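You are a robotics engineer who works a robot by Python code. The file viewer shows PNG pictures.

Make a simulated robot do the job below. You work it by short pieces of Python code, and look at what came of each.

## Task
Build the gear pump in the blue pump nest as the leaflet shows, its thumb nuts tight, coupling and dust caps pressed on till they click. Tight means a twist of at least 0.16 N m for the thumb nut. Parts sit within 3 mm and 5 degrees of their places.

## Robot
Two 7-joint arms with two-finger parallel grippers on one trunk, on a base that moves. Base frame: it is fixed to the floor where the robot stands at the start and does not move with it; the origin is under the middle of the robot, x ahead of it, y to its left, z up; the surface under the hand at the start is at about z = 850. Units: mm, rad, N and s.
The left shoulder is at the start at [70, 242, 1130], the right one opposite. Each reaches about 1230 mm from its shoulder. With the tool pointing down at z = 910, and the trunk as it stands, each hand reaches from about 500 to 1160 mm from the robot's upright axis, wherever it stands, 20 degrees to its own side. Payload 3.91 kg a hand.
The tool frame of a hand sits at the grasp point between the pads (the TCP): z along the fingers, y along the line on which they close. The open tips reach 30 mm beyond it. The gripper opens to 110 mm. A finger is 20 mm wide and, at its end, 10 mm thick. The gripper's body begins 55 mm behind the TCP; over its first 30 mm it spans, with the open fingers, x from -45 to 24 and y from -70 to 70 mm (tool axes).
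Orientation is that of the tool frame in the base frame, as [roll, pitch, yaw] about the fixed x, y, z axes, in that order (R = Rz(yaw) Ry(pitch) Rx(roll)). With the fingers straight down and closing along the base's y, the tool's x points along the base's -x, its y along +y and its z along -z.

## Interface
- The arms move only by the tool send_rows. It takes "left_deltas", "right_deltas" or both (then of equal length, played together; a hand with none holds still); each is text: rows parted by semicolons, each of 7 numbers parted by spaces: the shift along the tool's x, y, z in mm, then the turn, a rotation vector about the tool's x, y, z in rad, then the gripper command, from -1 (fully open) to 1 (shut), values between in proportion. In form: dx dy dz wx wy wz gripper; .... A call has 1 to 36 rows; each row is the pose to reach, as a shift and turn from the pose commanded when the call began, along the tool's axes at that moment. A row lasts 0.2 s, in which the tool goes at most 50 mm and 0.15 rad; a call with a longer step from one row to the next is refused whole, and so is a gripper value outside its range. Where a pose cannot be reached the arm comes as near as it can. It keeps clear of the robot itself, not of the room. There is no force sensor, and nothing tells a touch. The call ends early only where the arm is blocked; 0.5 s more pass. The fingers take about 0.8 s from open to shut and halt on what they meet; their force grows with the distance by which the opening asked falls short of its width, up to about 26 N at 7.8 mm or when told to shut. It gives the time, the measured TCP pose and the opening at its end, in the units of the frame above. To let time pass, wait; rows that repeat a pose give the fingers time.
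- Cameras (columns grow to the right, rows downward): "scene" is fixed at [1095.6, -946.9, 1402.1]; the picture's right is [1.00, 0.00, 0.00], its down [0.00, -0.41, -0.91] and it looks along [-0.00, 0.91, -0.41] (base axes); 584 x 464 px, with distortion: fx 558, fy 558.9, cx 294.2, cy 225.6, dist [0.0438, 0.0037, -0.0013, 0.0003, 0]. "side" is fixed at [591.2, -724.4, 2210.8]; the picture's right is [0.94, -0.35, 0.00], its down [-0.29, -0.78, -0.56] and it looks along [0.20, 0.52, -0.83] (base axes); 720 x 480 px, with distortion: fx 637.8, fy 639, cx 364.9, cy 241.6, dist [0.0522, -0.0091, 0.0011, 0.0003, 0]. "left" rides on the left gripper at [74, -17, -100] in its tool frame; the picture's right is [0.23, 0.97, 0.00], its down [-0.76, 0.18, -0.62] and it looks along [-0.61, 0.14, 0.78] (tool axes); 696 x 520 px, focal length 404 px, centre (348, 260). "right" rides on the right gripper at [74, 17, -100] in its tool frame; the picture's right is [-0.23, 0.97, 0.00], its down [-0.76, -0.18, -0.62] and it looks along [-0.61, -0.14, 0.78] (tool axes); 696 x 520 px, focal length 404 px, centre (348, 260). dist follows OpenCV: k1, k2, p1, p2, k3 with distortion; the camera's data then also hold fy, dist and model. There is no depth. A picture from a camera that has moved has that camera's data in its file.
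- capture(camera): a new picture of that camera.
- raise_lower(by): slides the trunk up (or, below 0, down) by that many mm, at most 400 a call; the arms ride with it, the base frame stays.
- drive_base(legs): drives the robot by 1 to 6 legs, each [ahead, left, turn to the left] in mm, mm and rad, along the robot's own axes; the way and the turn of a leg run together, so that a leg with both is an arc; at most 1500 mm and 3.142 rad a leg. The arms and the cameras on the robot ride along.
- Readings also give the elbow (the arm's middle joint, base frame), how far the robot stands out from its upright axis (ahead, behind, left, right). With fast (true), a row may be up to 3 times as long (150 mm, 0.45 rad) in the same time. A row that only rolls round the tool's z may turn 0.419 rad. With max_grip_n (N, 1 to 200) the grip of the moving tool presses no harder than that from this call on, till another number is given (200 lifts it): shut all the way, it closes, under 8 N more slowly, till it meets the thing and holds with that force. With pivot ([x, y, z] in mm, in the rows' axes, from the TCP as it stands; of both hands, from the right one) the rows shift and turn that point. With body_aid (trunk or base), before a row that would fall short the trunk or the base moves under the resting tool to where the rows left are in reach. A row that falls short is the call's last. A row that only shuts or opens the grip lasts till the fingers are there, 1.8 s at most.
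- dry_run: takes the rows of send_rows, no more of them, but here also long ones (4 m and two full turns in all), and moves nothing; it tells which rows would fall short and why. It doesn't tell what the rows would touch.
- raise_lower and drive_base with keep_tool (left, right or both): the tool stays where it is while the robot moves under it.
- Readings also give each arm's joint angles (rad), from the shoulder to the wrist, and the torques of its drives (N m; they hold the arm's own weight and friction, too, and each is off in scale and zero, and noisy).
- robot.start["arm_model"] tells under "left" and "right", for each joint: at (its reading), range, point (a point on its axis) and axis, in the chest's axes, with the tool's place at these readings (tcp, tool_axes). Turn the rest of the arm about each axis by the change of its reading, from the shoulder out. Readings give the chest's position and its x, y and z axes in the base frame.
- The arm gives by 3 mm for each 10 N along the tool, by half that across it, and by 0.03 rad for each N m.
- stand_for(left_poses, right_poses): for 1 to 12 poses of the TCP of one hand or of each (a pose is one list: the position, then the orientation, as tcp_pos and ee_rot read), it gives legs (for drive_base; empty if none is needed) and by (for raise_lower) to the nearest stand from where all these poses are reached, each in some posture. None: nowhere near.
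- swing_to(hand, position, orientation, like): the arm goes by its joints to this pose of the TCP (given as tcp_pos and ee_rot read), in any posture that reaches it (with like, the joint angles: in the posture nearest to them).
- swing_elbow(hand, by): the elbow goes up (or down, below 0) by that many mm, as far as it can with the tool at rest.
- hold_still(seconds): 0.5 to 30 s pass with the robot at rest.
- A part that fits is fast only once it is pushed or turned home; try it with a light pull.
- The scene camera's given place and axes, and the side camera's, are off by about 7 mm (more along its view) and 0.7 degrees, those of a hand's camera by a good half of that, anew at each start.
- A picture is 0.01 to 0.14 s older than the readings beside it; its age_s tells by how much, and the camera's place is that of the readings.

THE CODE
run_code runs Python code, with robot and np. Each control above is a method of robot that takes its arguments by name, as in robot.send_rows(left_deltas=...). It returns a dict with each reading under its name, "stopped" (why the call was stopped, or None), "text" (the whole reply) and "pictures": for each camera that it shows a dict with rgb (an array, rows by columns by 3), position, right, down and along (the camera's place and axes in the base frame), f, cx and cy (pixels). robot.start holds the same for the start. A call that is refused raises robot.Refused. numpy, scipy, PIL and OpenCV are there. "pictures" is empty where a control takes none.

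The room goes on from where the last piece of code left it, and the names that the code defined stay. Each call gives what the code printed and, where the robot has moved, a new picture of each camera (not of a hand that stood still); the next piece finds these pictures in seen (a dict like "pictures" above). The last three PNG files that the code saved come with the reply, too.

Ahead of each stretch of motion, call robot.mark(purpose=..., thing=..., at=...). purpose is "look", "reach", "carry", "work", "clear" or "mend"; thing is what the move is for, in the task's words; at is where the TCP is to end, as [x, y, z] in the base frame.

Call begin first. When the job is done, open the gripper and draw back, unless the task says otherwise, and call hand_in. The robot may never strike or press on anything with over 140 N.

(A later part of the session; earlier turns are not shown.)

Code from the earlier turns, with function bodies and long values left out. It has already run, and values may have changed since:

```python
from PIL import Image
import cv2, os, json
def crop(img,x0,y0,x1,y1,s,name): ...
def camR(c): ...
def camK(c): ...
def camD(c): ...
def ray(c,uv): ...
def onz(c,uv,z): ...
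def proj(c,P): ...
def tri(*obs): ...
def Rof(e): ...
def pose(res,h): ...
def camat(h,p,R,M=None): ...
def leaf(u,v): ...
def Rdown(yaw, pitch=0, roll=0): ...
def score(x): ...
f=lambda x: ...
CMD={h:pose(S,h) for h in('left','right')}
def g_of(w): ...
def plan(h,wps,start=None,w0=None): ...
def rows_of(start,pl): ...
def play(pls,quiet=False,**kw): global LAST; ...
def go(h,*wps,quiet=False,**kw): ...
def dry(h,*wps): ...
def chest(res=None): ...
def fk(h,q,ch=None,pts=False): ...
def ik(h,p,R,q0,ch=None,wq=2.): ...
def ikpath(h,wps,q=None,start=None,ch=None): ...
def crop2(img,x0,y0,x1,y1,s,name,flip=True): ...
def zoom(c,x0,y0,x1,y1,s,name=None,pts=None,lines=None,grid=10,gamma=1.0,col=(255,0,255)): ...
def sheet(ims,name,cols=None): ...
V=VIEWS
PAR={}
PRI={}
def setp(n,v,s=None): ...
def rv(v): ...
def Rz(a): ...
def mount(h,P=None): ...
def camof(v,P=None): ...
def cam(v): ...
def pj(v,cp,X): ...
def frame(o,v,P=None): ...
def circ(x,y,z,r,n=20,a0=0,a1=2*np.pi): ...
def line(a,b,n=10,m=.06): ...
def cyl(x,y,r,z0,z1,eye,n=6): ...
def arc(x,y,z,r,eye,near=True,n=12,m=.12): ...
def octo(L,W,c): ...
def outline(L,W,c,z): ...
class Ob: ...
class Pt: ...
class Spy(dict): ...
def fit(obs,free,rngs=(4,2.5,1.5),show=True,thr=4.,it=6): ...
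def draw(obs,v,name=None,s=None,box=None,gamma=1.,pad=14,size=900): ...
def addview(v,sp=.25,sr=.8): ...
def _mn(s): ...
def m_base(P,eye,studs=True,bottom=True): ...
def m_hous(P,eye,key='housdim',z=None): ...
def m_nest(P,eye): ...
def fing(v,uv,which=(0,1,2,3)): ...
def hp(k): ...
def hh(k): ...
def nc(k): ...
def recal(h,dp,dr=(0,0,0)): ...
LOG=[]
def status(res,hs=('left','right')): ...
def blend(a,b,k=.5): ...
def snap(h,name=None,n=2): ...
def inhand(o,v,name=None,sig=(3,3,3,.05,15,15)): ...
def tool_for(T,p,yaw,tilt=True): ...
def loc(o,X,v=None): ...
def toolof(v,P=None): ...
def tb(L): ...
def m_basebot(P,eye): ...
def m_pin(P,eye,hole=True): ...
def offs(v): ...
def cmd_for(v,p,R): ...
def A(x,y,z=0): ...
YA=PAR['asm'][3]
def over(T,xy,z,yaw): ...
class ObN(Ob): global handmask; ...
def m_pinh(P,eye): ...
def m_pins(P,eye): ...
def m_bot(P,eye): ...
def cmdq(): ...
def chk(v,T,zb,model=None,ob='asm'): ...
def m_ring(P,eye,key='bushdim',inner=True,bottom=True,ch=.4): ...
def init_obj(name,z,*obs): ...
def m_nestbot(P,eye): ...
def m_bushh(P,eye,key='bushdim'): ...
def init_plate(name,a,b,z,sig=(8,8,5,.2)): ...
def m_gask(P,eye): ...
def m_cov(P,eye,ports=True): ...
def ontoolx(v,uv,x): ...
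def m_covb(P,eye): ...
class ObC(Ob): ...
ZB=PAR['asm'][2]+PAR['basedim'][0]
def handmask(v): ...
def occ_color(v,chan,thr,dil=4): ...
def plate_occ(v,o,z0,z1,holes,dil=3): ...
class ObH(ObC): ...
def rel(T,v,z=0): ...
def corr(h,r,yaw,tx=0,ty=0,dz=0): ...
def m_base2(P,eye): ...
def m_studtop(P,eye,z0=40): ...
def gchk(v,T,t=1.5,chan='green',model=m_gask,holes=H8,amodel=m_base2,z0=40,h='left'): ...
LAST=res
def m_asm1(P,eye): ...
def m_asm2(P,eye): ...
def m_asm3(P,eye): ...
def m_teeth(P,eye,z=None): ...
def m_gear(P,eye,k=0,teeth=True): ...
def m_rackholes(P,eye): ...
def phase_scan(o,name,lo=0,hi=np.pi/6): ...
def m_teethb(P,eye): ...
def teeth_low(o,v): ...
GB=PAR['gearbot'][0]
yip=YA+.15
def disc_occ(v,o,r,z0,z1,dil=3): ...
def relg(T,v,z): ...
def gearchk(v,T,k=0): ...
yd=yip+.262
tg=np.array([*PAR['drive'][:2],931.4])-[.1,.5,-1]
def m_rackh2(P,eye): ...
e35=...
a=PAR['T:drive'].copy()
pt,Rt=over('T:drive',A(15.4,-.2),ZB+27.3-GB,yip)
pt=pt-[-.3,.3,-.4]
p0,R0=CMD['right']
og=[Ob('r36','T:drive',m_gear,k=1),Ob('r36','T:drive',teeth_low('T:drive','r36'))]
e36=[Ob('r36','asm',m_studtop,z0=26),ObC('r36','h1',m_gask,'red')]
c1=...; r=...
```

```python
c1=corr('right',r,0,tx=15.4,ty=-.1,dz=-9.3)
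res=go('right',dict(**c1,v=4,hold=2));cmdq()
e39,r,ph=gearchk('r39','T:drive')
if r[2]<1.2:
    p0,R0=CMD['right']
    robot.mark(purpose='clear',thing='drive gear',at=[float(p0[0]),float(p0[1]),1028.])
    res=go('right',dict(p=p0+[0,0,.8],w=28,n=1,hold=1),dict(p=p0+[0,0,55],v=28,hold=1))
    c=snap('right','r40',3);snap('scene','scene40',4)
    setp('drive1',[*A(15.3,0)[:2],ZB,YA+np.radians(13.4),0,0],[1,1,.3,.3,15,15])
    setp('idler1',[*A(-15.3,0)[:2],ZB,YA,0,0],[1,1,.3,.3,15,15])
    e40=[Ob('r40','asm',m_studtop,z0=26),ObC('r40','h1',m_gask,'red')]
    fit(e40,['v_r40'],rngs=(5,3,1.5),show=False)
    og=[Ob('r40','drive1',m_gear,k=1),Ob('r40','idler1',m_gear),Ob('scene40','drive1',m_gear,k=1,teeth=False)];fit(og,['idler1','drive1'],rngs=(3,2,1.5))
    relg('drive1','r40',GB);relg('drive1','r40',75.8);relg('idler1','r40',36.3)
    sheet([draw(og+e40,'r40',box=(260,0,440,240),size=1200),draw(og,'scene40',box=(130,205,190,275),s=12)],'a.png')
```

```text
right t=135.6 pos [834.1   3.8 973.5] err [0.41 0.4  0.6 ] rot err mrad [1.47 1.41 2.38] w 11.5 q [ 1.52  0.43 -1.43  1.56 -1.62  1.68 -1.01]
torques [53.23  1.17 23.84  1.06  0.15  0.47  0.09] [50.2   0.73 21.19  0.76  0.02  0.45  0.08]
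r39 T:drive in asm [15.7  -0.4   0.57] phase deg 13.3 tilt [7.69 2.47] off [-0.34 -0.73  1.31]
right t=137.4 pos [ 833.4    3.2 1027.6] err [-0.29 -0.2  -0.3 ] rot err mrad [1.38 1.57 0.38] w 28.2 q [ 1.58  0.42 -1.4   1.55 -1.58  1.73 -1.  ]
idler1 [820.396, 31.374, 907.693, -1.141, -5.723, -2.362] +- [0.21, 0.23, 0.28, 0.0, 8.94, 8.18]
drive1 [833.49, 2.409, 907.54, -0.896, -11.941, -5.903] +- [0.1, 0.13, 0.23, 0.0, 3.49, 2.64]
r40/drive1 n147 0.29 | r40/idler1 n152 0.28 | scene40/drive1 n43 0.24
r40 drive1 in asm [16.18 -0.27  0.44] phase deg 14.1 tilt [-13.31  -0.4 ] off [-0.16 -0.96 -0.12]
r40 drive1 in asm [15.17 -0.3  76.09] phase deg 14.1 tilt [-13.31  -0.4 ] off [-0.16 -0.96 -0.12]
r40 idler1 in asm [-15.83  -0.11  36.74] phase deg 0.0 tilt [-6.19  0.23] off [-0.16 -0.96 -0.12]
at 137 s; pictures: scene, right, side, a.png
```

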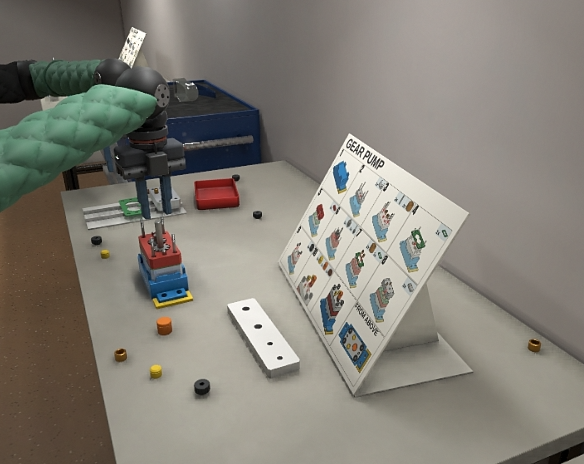

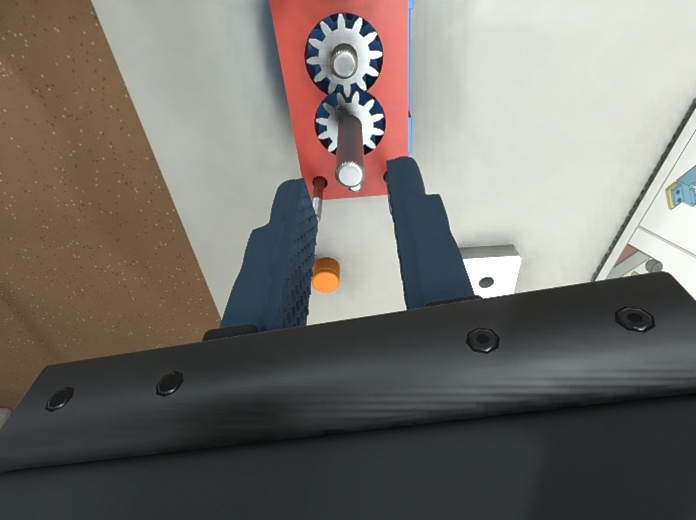

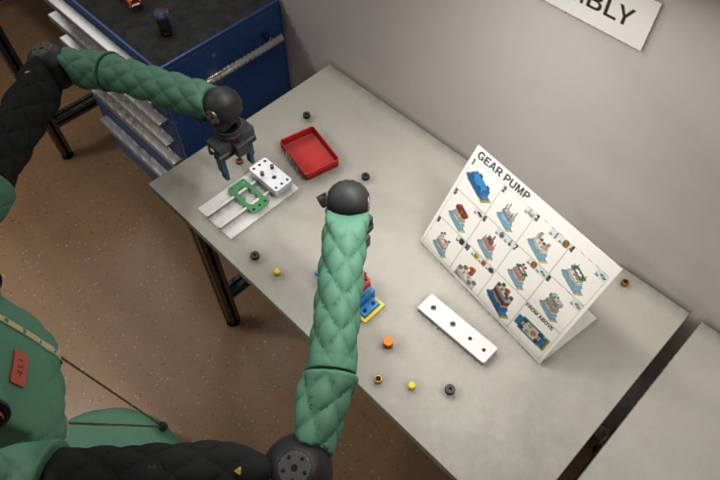

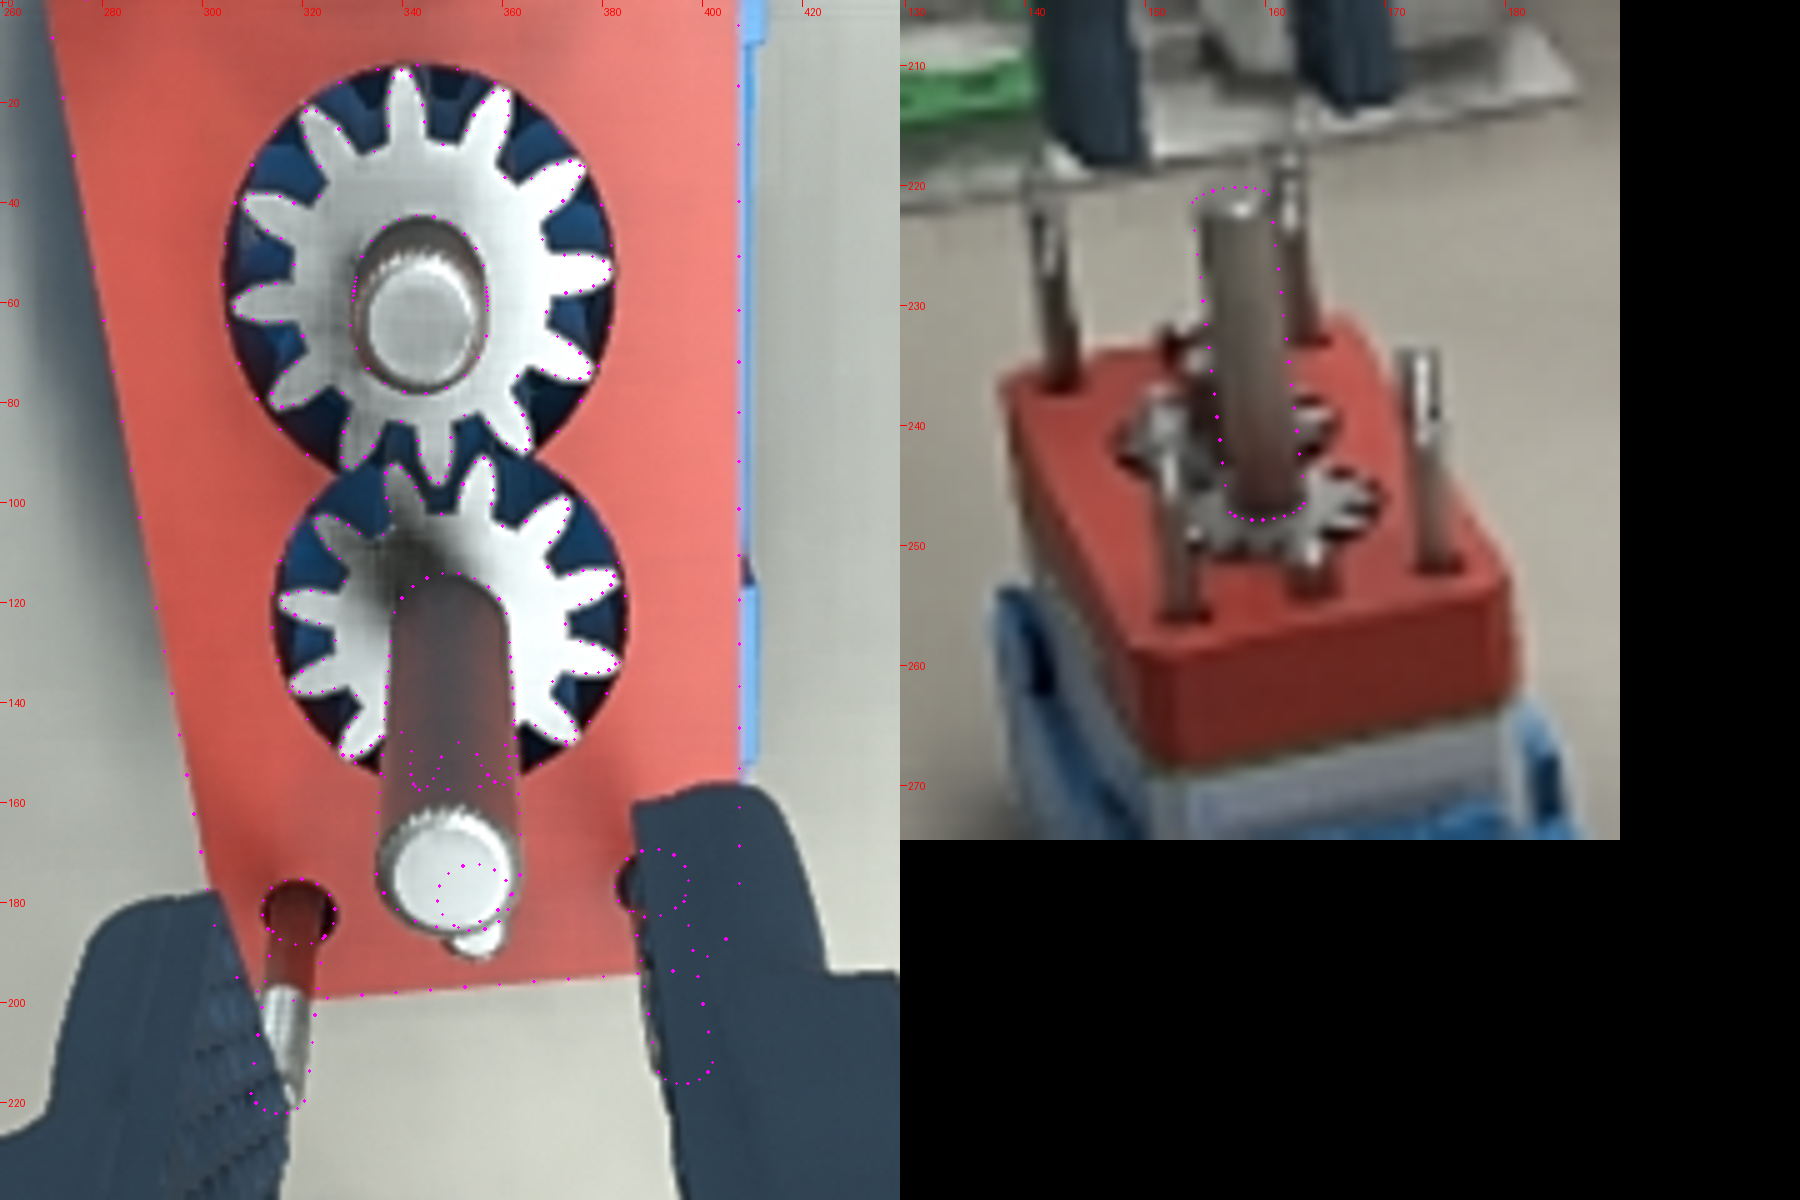

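```python
snap('side','side40',4)
zoom(V['side40'],520,190,720,400,7,'a.png');zoom(V['scene40'],400,190,584,420,6,'b.png')
cs,cd=cam('scene40'),cam('side40')
TU=np.array([.959,.284,0]);
for n_,uv in dict(farL=(331,66),farR=(689,313),nearL=(150,184),near2=(452,479),right2=(556,479)).items(): X=onz(cd,uv,849.8);print(n_,X)
for n_,uv in dict(farL=(283,160),far2=(583,352),nearL=(61,192),near2=(114,463),basec=(473,373)).items(): X=onz(cs,uv,849.8);print('sc',n_,X)
for n_,a,b in [('TL',(349,133),(478,145)),('TR',(469,213),(622,269)),('BR',(354,395),(540,363)),('BL',(278,263),(421,240))]:
    print(n_,tri((cs,a),(cd,b)))
print(LAST['stands out'],LAST['robot x, y, heading'],LAST['trunk travel left (down, up)'])
```

```text
farL [1055.59  788.62  849.8 ]
farR [1564.31 -328.91  849.8 ]
nearL [440.32 515.56 849.8 ]
near2 [ 879.28 -476.23  849.8 ]
right2 [1077.82 -549.86  849.8 ]
sc farL [1051.33  799.14  849.8 ]
sc far2 [1541.53 -214.95  849.8 ]
sc nearL [442.56 510.78 849.8 ]
sc near2 [ 864.48 -432.75  849.8 ]
sc basec [1354.89 -266.78  849.8 ]
TL (array([1194.46,  122.71, 1116.04]), [0.5, 0.5])
TR (array([1313.78, -277.28, 1114.99]), [0.1, 0.1])
BR (array([1171.4 , -319.77,  854.41]), [0.5, 0.5])
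BL (array([1054.22,   82.81,  852.83]), [1.5, 1.5])
[894.0, 270.0, 822.0, 513.0] [-2.5, -0.6, -0.001] [-575.0, 365.0]
at 137 s; pictures: a.png, b.png
```

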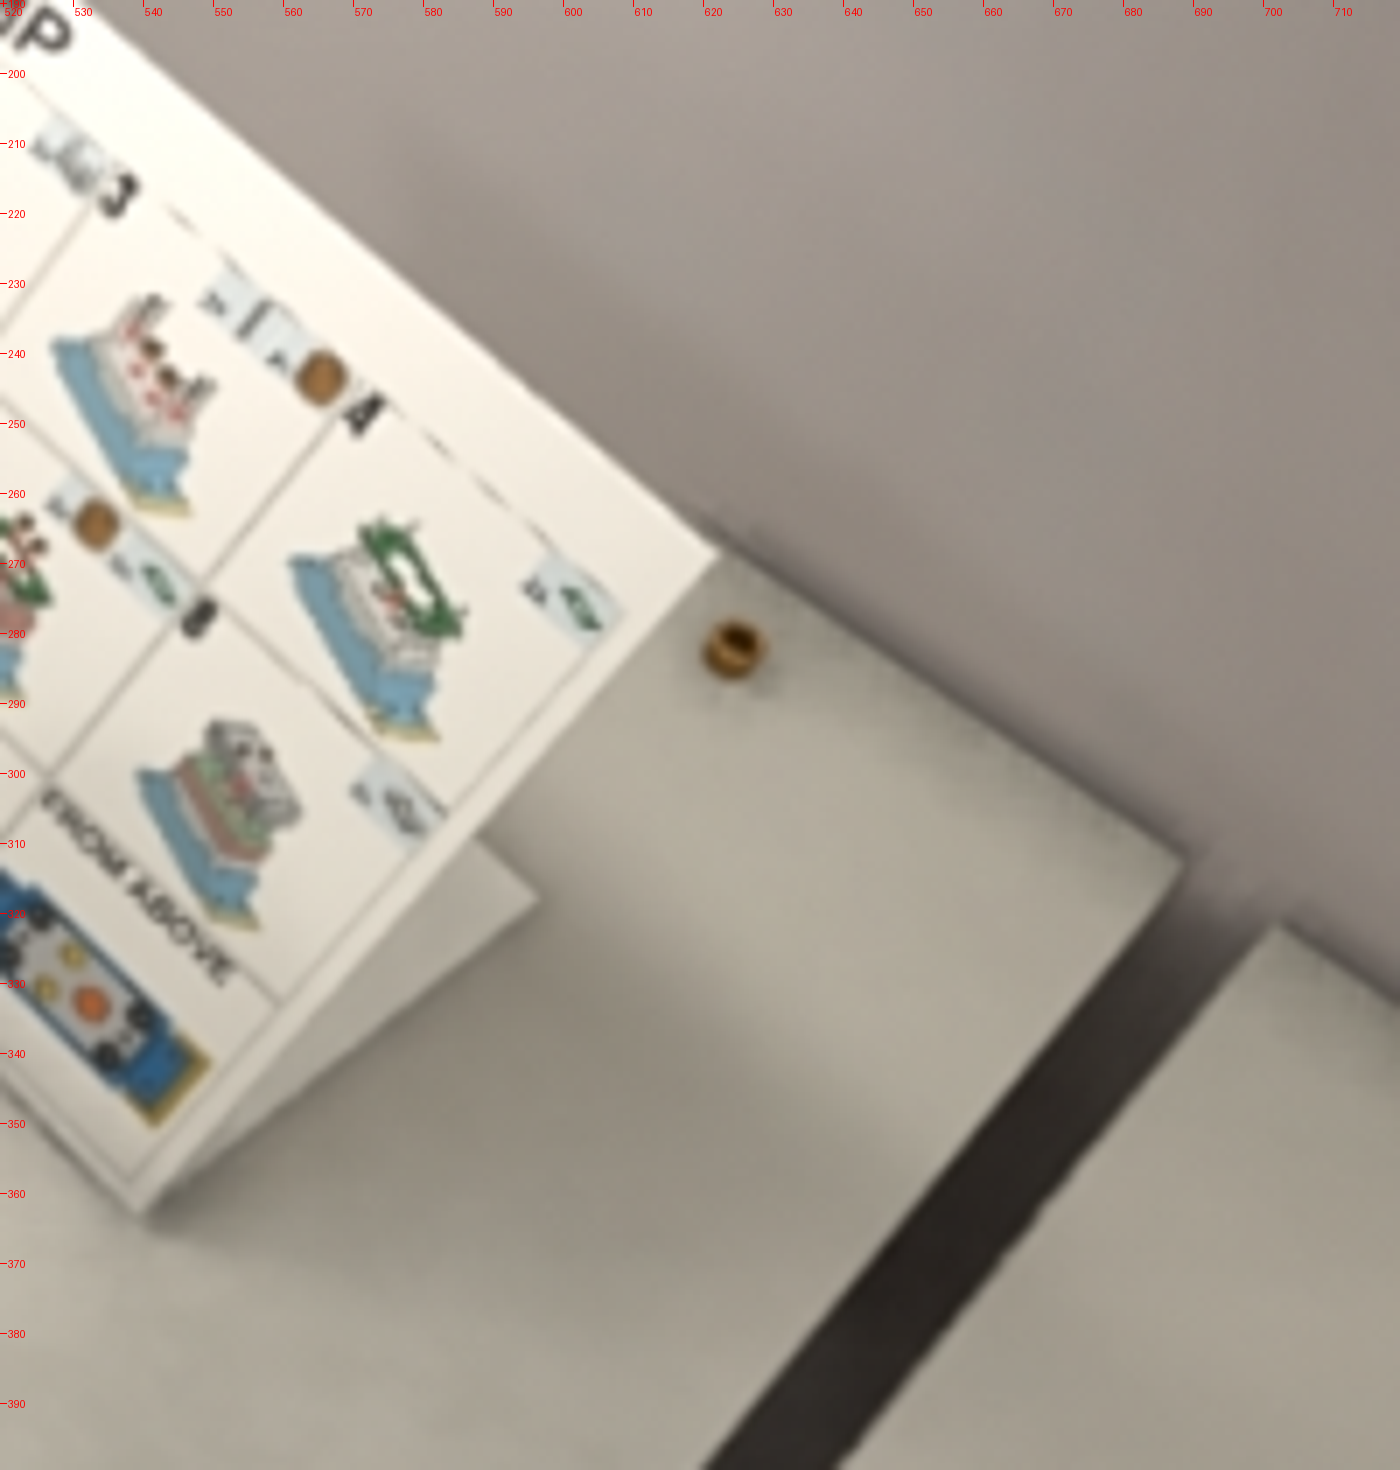

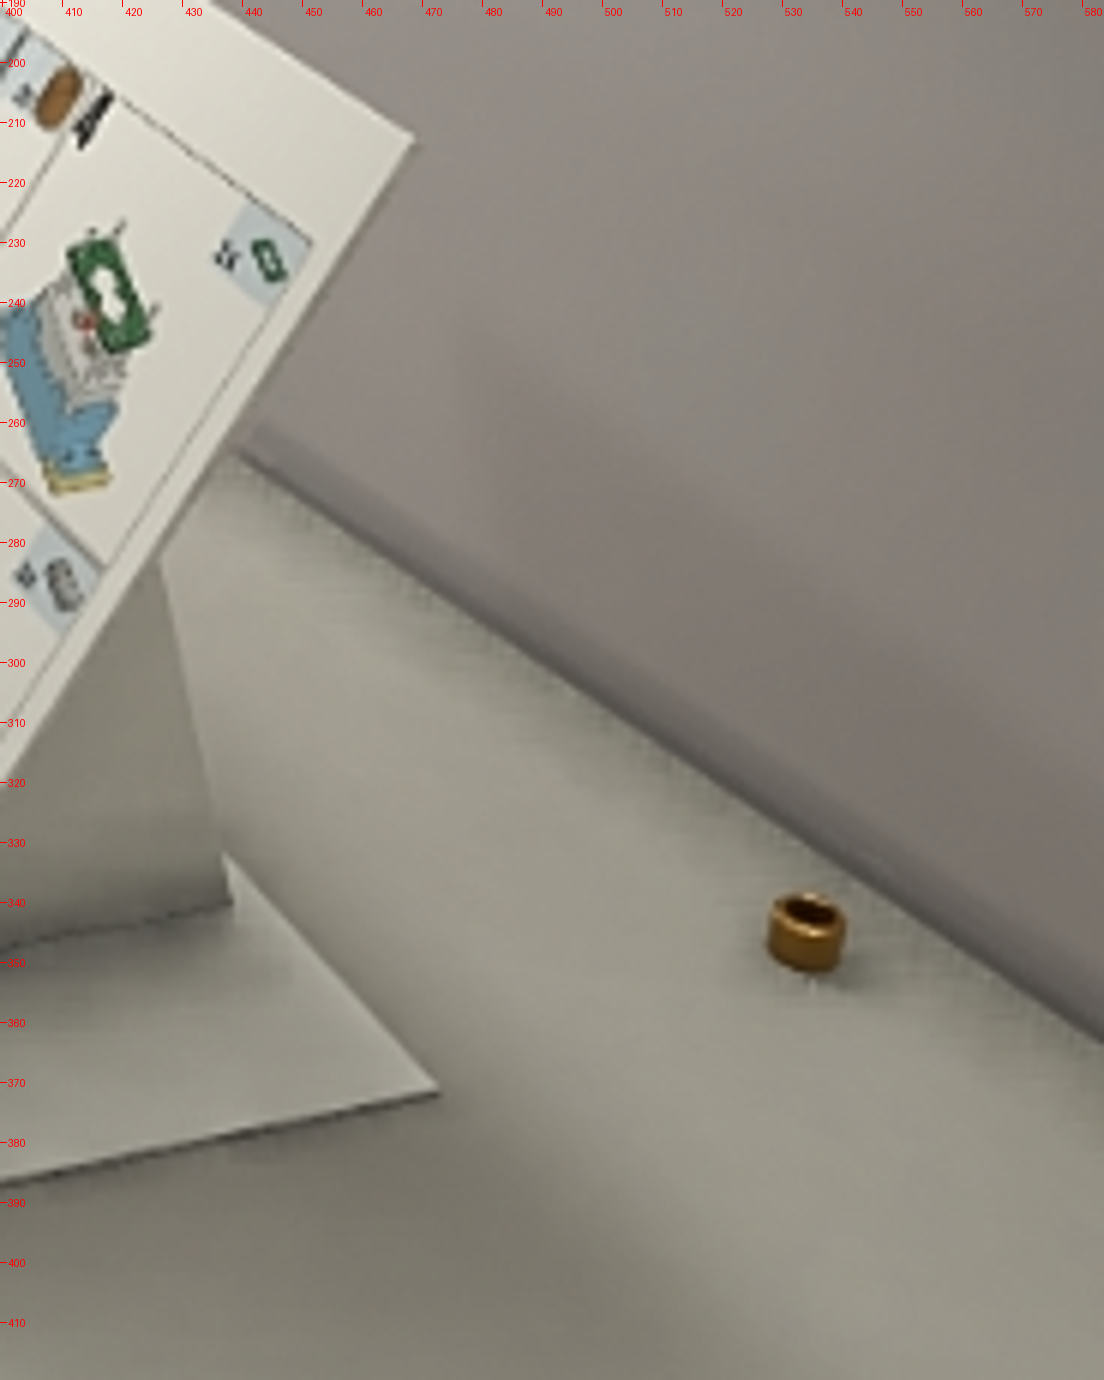

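```python
eb3=[Ob('r28','bush3',m_ring),Ob('scene40','bush3',m_ring),Ob('scene40','bush4',m_ring),Ob('side40','bush4',m_ring)]
fit(eb3,['bush3','bush4'],rngs=(3,2,1.5))
yb=yip;tg=np.array([*PAR['bush3'][:2],849.8+7+30.4])+[0,-.5,.5]
robot.mark(purpose='reach',thing='bush',at=list(map(float,tg)))
res=go('right',dict(p=[828,-70,1028],w=30),dict(p=tg+[2,30,90],R=Rdown(yb)),dict(p=tg+[0,0,25],v=35),dict(p=tg,v=14,hold=2))
c=snap('right','r41',2)
e41=[Ob('r41','bush3',m_ring)]
addview('r41',1.,1.5);PRI['v_r41'][1][2]=.4
fit(e41,['v_r41'],rngs=(7,3,2))
inhand('bush3','r41');a=PAR['T:bush3'].copy();print(a)
assert abs(a[1])<2.5 and abs(a[0])<3
res=go('right',dict(w=0,hold=1))
setp('T:bush3',[a[0],0,a[2],0,0,0],[.5,.3,.4,1e-6,3,10])
pt,Rt=over('T:bush3',A(-15.6,0),ZB+36.5+4,yip);pt=pt-[-.3,0,-.2];print(pt)
robot.mark(purpose='carry',thing='bush',at=[float(pt[0]),float(pt[1]),float(pt[2]-17)])
p0,R0=CMD['right']
res=go('right',dict(p=p0+[0,5,60],v=35),dict(p=[816,-110,1032]),dict(p=pt+[0,-10,48],R=Rt),dict(p=pt+[0,0,32],v=22),dict(p=pt,v=16,hold=3))
c=snap('right','r42',3);snap('scene','scene42',4);V['scene42']['tv']='r42'
ob_=ObN('r42','T:bush3',m_bushh)
fit([ob_],['T:bush3'],rngs=(3,2))
V['r42']['occ']=disc_occ('r42','T:bush3',8.9,0,13)
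e42=[Ob('r42','asm',m_studtop,z0=26),ObC('r42','h1',m_gask,'red'),Ob('r42','idler1',m_gear)]
fit(e42,['v_r42'],rngs=(5,3,1.5))
r,_=relg('T:bush3','r42',0)
sheet([draw([ob_]+e42,'r42',box=(270,50,430,250),size=1200,gamma=.8),draw([Ob('scene42','T:bush3',m_ring)],'scene42',box=(135,205,185,265),s=12)],'b.png')
```

```text
bush3 [814.774, -227.102, 849.8, 0.0] +- [0.1, 0.11, 0.0, 0.0]
bush4 [1467.354, -207.088, 849.8, 0.0] +- [0.26, 0.3, 0.0, 0.0]
r28/bush3 n48 0.17 | scene40/bush3 n48 0.43 | scene40/bush4 n48 0.21 | side40/bush4 n48 0.41
right t=140.0 pos [ 813.4 -228.5  884.9] err [-1.37 -0.9  -2.8 ] rot err mrad [-0.32  0.5  -0.07] w 29.5 q [ 1.42  0.8  -1.46  1.72 -1.68  1.58 -1.23]
v_r41 [-0.076, -0.163, -0.058, -0.147, -0.048, -0.0] +- [0.11, 0.19, 0.34, 1.49, 1.49, 1.5]
r41/bush3 n48 0.38
[ -0.52   1.26 -36.44   0.99   0.34   0.15]
right t=141.2 pos [ 813.5 -228.1  884.9] err [-1.27 -0.5  -2.8 ] rot err mrad [-0.32  0.5  -0.07] w 16.9 q [ 1.42  0.79 -1.46  1.72 -1.68  1.59 -1.23]
[821.09  30.98 984.46]
right t=144.5 pos [822.   31.3 985.5] err [0.91 0.32 1.04] rot err mrad [-0.32  0.5  -0.07] w 16.9 q [ 1.56  0.39 -1.44  1.57 -1.59  1.69 -0.98]
T:bush3 [-0.226, 0.045, -36.268, 0.0, -0.133, 4.733] +- [0.2, 0.11, 0.32, 0.0, 2.96, 7.82]
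r42/T:bush3 n46 0.29
v_r42 [-0.779, -0.496, 0.278, -0.724, 1.422, -1.208] +- [0.07, 0.09, 0.19, 1.28, 1.25, 1.19]
r42/asm n37 0.58 | r42/h1 n86 0.22 | r42/idler1 n65 0.28
r42 T:bush3 in asm [-15.02  -0.14  41.74] phase deg 8.5 tilt [4.55 2.72] off [-0.32 -0.34  0.8 ]
at 145 s; pictures: scene, right, side, b.png
```

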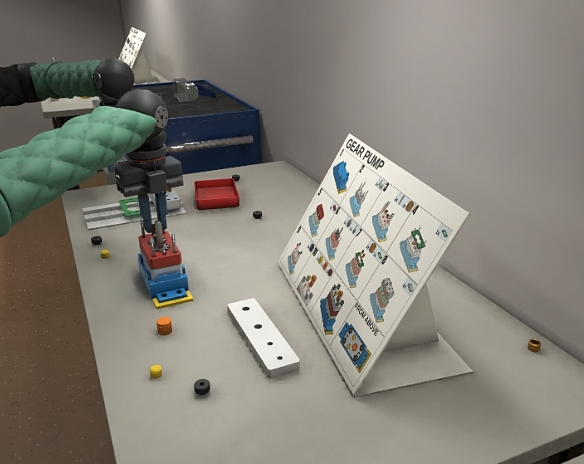

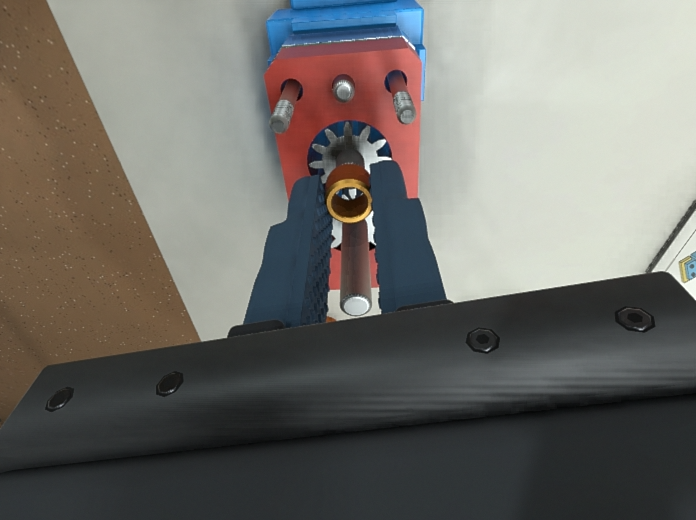

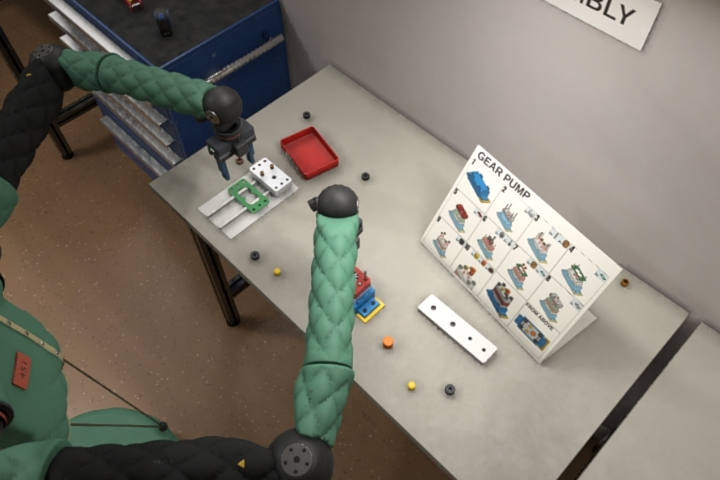

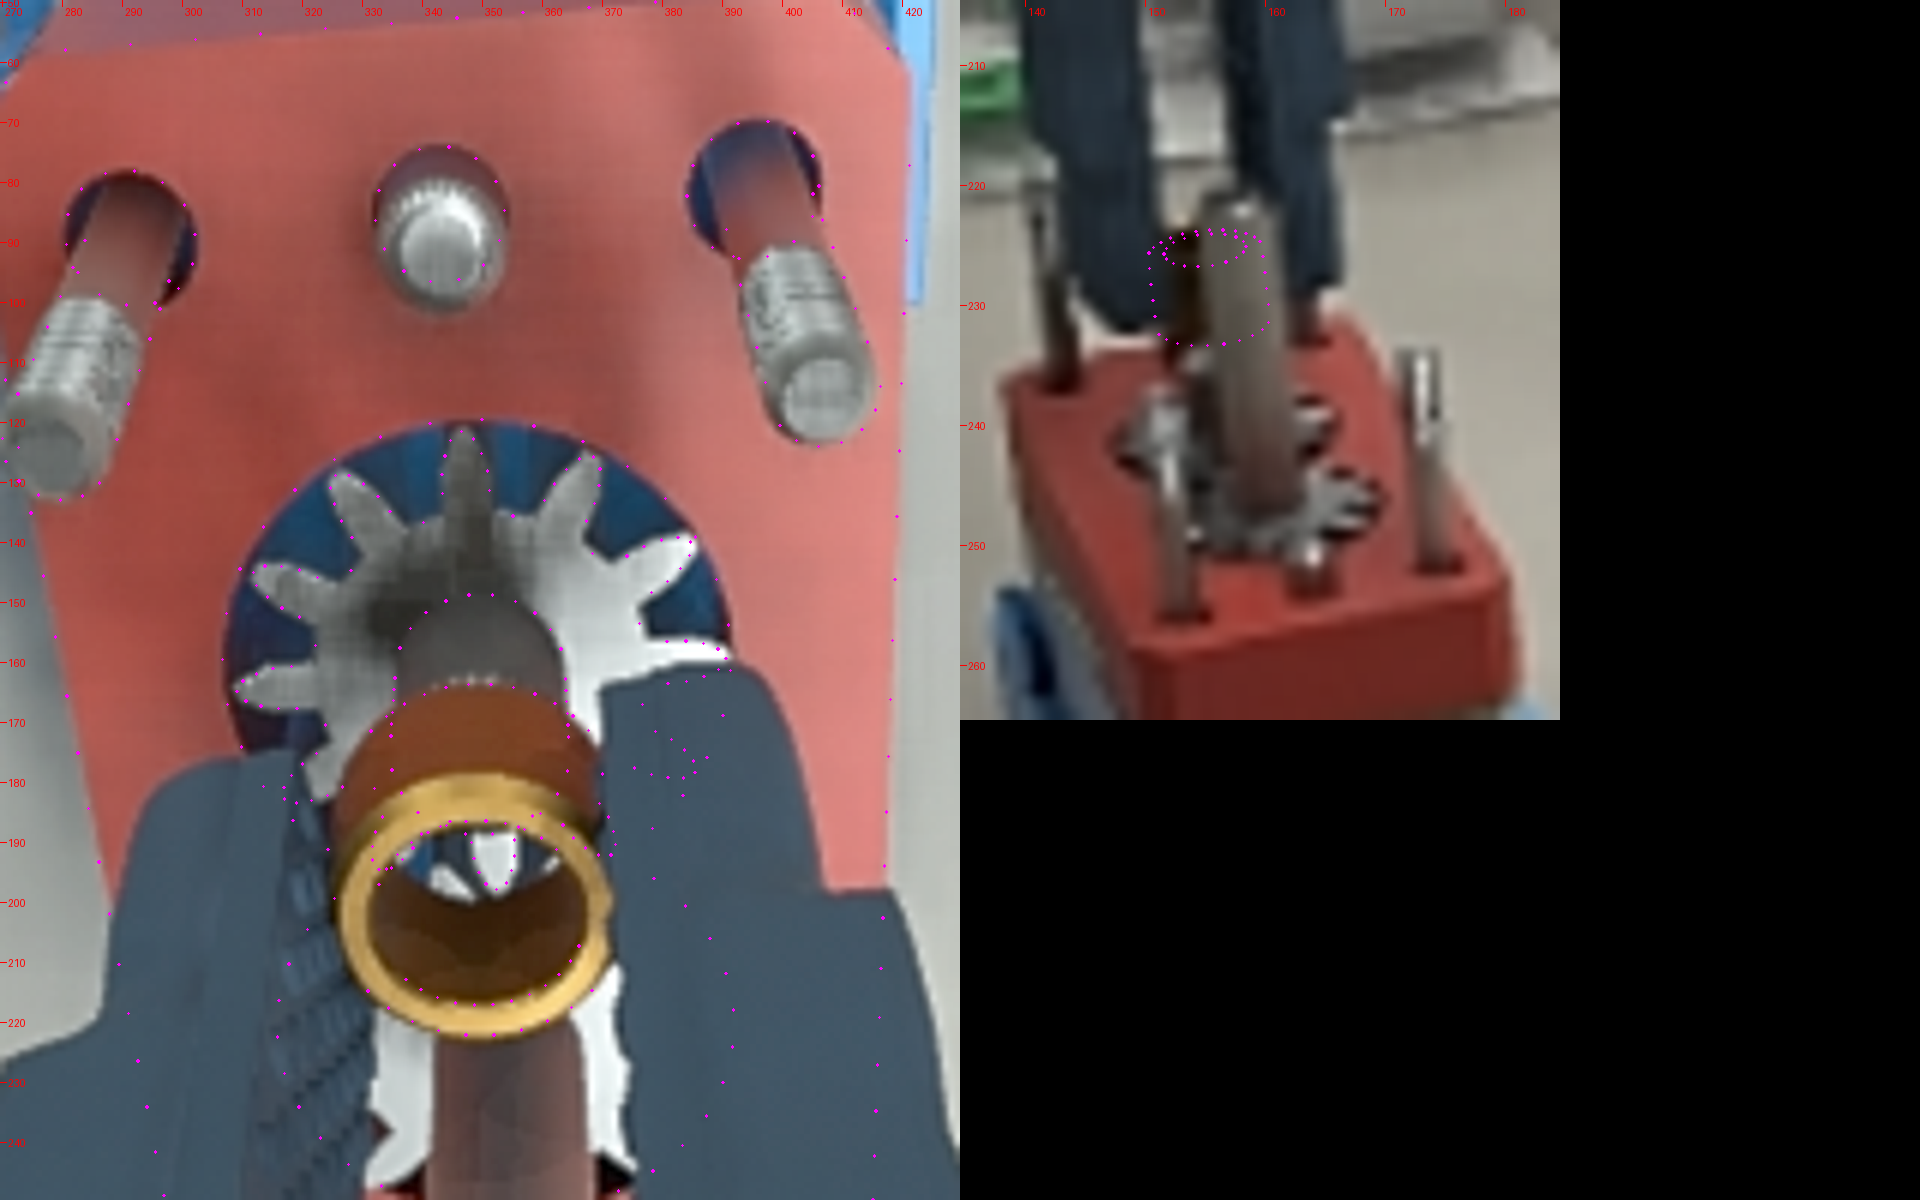

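```python
def bchk(v,T,z=0,rad=8.9,hh=13):
    c=snap('right',v,3)
    V[v]['occ']=disc_occ(v,T,rad,0,hh)
    e=[Ob(v,'asm',m_studtop,z0=26),ObC(v,'h1',m_gask,'red')]
    fit(e,['v_'+v],rngs=(6,3,1.5),show=False)
    r,ph=relg(T,v,z);return e,r
c1=corr('right',r,0,tx=-15.55,ty=-.05,dz=-2)
res=go('right',dict(**c1,n=1,hold=1),dict(p=c1['p']+[0,0,-7],v=3,hold=2));cmdq()
e43,r=bchk('r43','T:bush3')
if r[2]<33.6 and abs(LOG[-1][5][0]-LOG[-2][5][0])<1.6:
    c1=corr('right',r,0,tx=-15.5,ty=0,dz=-(r[2]-23.3))
    res=go('right',dict(**c1,v=4,hold=2));cmdq()
    e44,r=bchk('r44','T:bush3')
    if r[2]<24.6:
        p0,R0=CMD['right']
        robot.mark(purpose='clear',thing='bush',at=[float(p0[0]),float(p0[1]),1030.])
        res=go('right',dict(w=28,n=1,hold=1),dict(p=p0+[0,0,62],v=28,hold=1))
        c=snap('right','r45',3);snap('scene','scene45',4)
        sheet([zoom(V['r45'],270,20,430,260,5),zoom(V['scene45'],130,205,190,275,12)],'a.png')
```

```text
right t=146.2 pos [820.2  31.4 974.2] err [-0.75 -0.11 -1.26] rot err mrad [-1.42  2.17 -0.07] w 16.9 q [ 1.55  0.39 -1.45  1.57 -1.6   1.68 -0.98]
torques [52.68  0.41 22.7   0.64  0.24  0.55  0.06] [52.41  0.18 23.06  1.79  0.32  0.27  0.15]
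r43 T:bush3 in asm [-15.53  -0.08  31.59] phase deg 8.5 tilt [4.27 3.28] off [-0.33 -0.35 -0.36]
right t=147.5 pos [821.   31.9 965.6] err [-0.03  0.39 -1.57] rot err mrad [-1.42  2.17 -0.07] w 16.9 q [ 1.54  0.39 -1.45  1.57 -1.61  1.67 -0.98]
torques [52.41  0.18 23.06  1.79  0.32  0.27  0.15] [51.7   0.39 22.98  1.36  0.28  0.28  0.11]
r44 T:bush3 in asm [-15.14  -0.13  22.96] phase deg 8.5 tilt [3.42 2.37] off [-0.33 -0.71 -0.7 ]
right t=149.5 pos [ 822.   32. 1027.] err [ 0.97  0.49 -2.17] rot err mrad [-1.42  2.17 -0.07] w 27.6 q [ 1.6   0.38 -1.41  1.55 -1.55  1.73 -0.98]
at 150 s; pictures: scene, right, side, a.png
```

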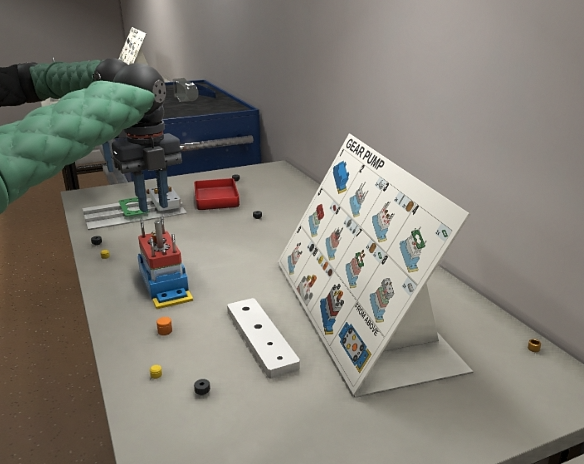

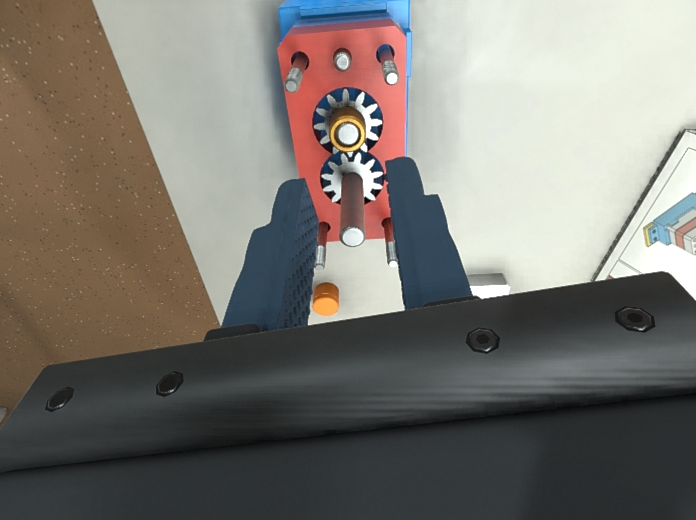

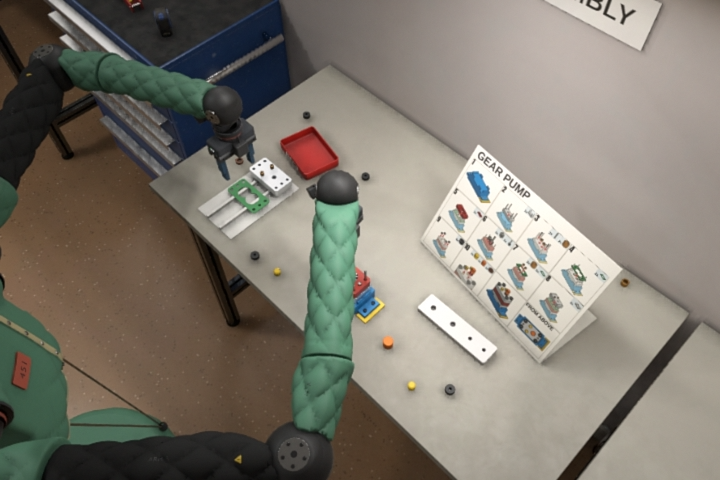

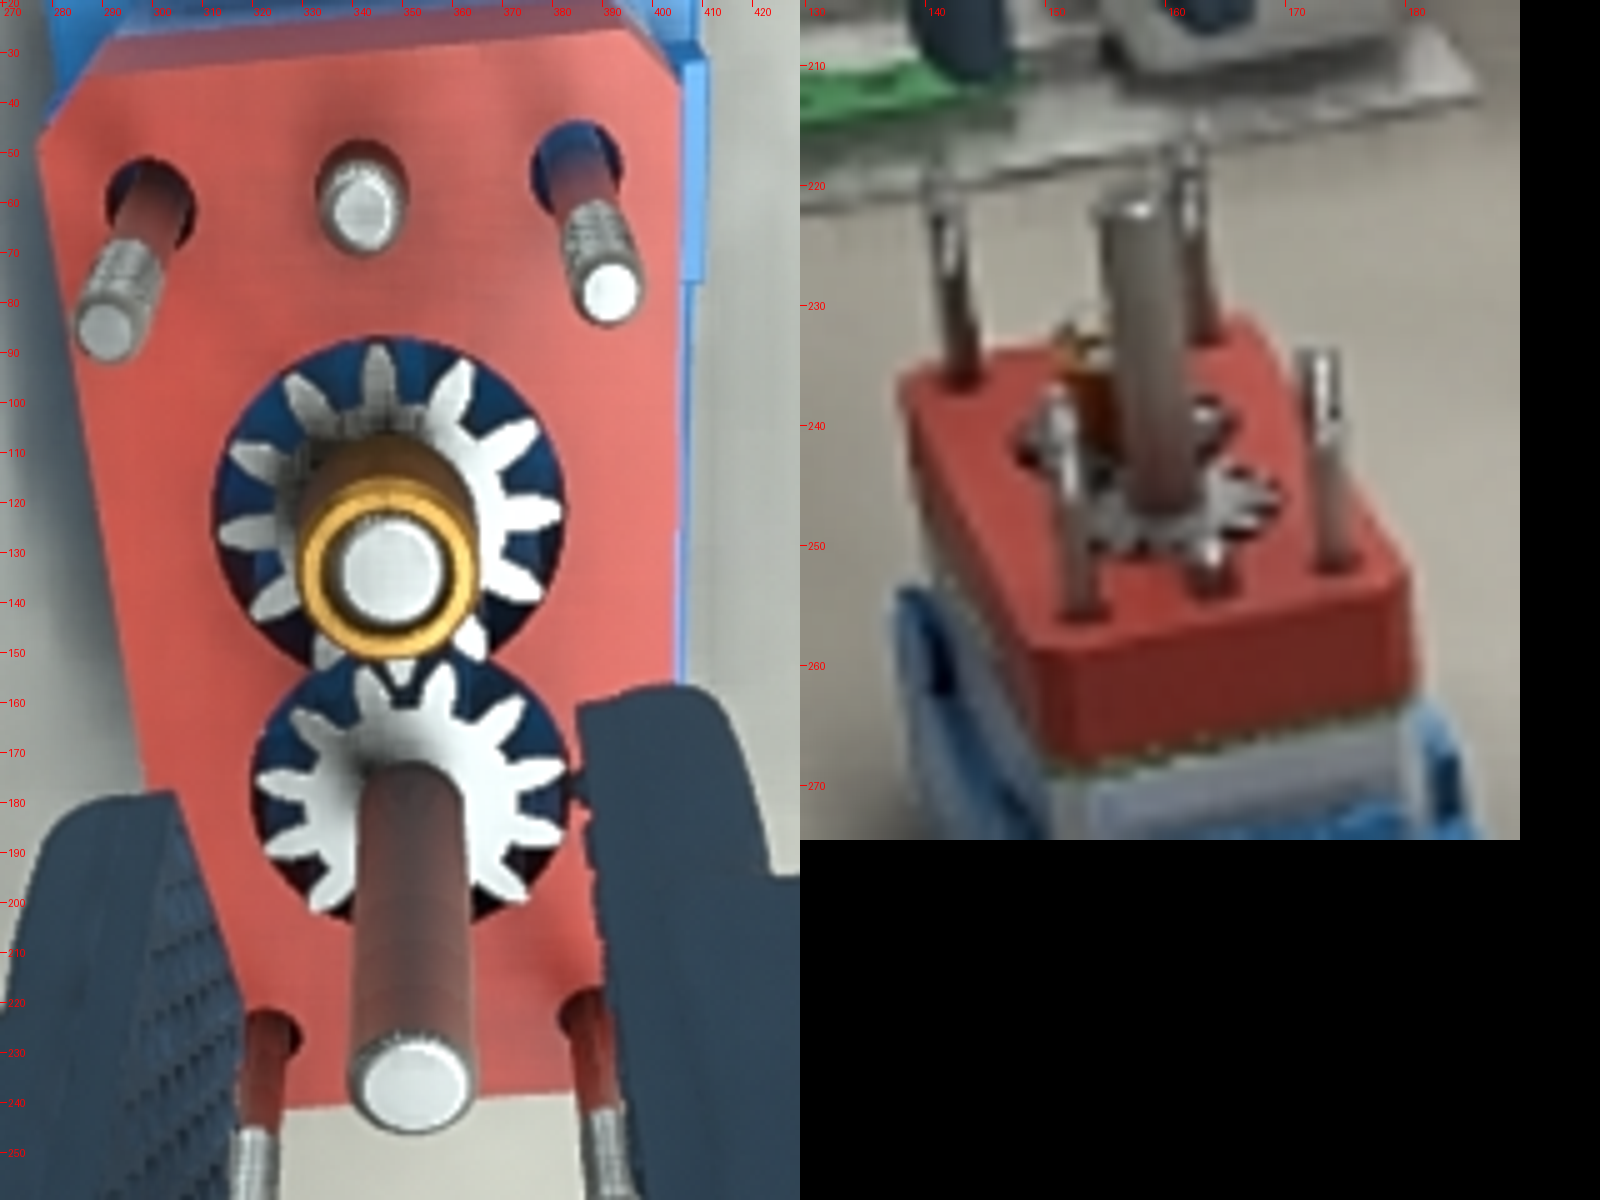

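```python
xs=np.arange(-400,1300,2.);ys=np.arange(500,-1500,-2.)
XX,YY=np.meshgrid(xs,ys);Pw=np.c_[XX.ravel(),YY.ravel(),np.zeros(XX.size)]
ims=[]
for v in('r41','r8','side40'):
    cp=camof(v);uv=pj(v,cp,Pw);ok=((Pw-cp[0])@cp[1][:,2]>10)
    uv[~ok]=-10
    im=cv2.remap(V[v]['rgb'],uv[:,0].reshape(XX.shape).astype(np.float32),uv[:,1].reshape(XX.shape).astype(np.float32),cv2.INTER_LINEAR)
    for (x,y) in((0,0),(553,-660)): cv2.circle(im,(int((x+400)/2),int((500-y)/2)),175,(255,0,255),1)
    ims.append(Image.fromarray(im).resize((600,706)))
sheet(ims,'a.png')
NN=np.array([.910,.414,0]);UU=np.array([.414,-.910,0]);HT=np.arctan2(.414,.910)
def W(n,u,z=0): return n*NN+u*UU+[0,0,z]
def NU(p): return np.array([p@NN,p@UU,p[2]])
print('bush4',NU(PAR['bush4'][:3]),'fin',NU(onz(cs,(438,340),853)))
for z in(150,250,350): print('base front',z,onz(cd,[(130,408),(170,430),(188,462)],z)[:,:2].round().tolist(),onz(cam('l1'),[(150,5),(100,65),(30,82)],z)[:,:2].round().tolist())
TLp,TRp,BRp,BLp=map(np.array,[(1194.5,122.7,1116),(1313.8,-277.3,1115),(1171.4,-319.8,854.4),(1054.2,82.8,852.8)])
LP=np.array([TLp+(TRp-TLp)*u+(BLp-TLp)*v for u in np.linspace(0,1,30) for v in np.linspace(0,1,25)])
def segd(a,b,X):
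    d=b-a;t=np.clip((X-a)@d/(d@d),0,1);return np.linalg.norm(X-(a+t[:,None]*d),axis=1).min()
PITCH=np.radians(20);Rb4=Rdown(HT,PITCH)
b4=np.array([*PAR['bush4'][:2],849.8]);tip4=b4+[0,0,5.5];tg4=tip4-Rb4[:,2]*30.4-NN*1.0;print('tcp',tg4)
qr=np.array(LAST['right_joint angles']);cp_,cR_=chest()
for n_,u_,dh,up in((230,830,.45,0),(230,830,.45,100),(230,780,.55,100),(230,900,.45,100),(230,750,.7,100)):
    B=W(n_,u_);th=HT+dh;ch=(B+Rz(th)@(cp_-[-2.5,-.6,0])+[0,0,up],Rz(th)@cR_)
    q,e=ik('right',tg4,Rb4,np.array([1.5,.6,-1.45,1.3,-1.65,1.5,-1.9]),ch,wq=1)
    PT=fk('right',q,ch,pts=True)[2];print(n_,u_,dh,up,'err %.1f'%e,q,'elbow',NU(PT[3]),'wrist',NU(PT[5]),'clear %.0f'%segd(PT[3],PT[5],LP))
```

```text
bush4 [1249.56  795.93  849.8 ] fin [1124.13  718.36  853.  ]
base front 150 [[132.0, 230.0], [240.0, 111.0], [273.0, -9.0]] [[296.0, 84.0], [252.0, -90.0], [140.0, -221.0]]
base front 250 [[155.0, 184.0], [257.0, 71.0], [289.0, -43.0]] [[322.0, 119.0], [282.0, -37.0], [183.0, -154.0]]
base front 350 [[177.0, 138.0], [274.0, 30.0], [304.0, -78.0]] [[348.0, 154.0], [313.0, 17.0], [225.0, -87.0]]
tcp [1456.98 -211.81  883.87]
230 830 0.45 0 err 0.0 [ 1.48  0.9  -1.54  1.52 -1.94  1.36 -2.03] elbow [ 903.51 1216.61 1089.21] wrist [1173.23  795.85 1062.44] clear 92
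230 830 0.45 100 err 0.0 [ 1.38  0.88 -1.58  1.48 -2.    1.24 -2.  ] elbow [ 903.   1207.71 1151.08] wrist [1173.23  795.85 1062.44] clear 88
230 780 0.55 100 err 0.0 [ 1.36  1.1  -1.57  1.58 -1.99  1.21 -2.01] elbow [ 894.93 1199.61 1162.63] wrist [1173.23  795.85 1062.44] clear 86
230 900 0.45 100 err 0.0 [ 1.39  0.76 -1.59  1.41 -2.    1.26 -1.96] elbow [ 921.11 1219.7  1147.86] wrist [1173.23  795.85 1062.44] clear 91
230 750 0.7 100 err 0.0 [ 1.33  1.35 -1.59  1.67 -1.97  1.16 -2.01] elbow [ 890.13 1189.66 1186.05] wrist [1173.23  795.85 1062.44] clear 84
at 150 s; pictures: a.png
```

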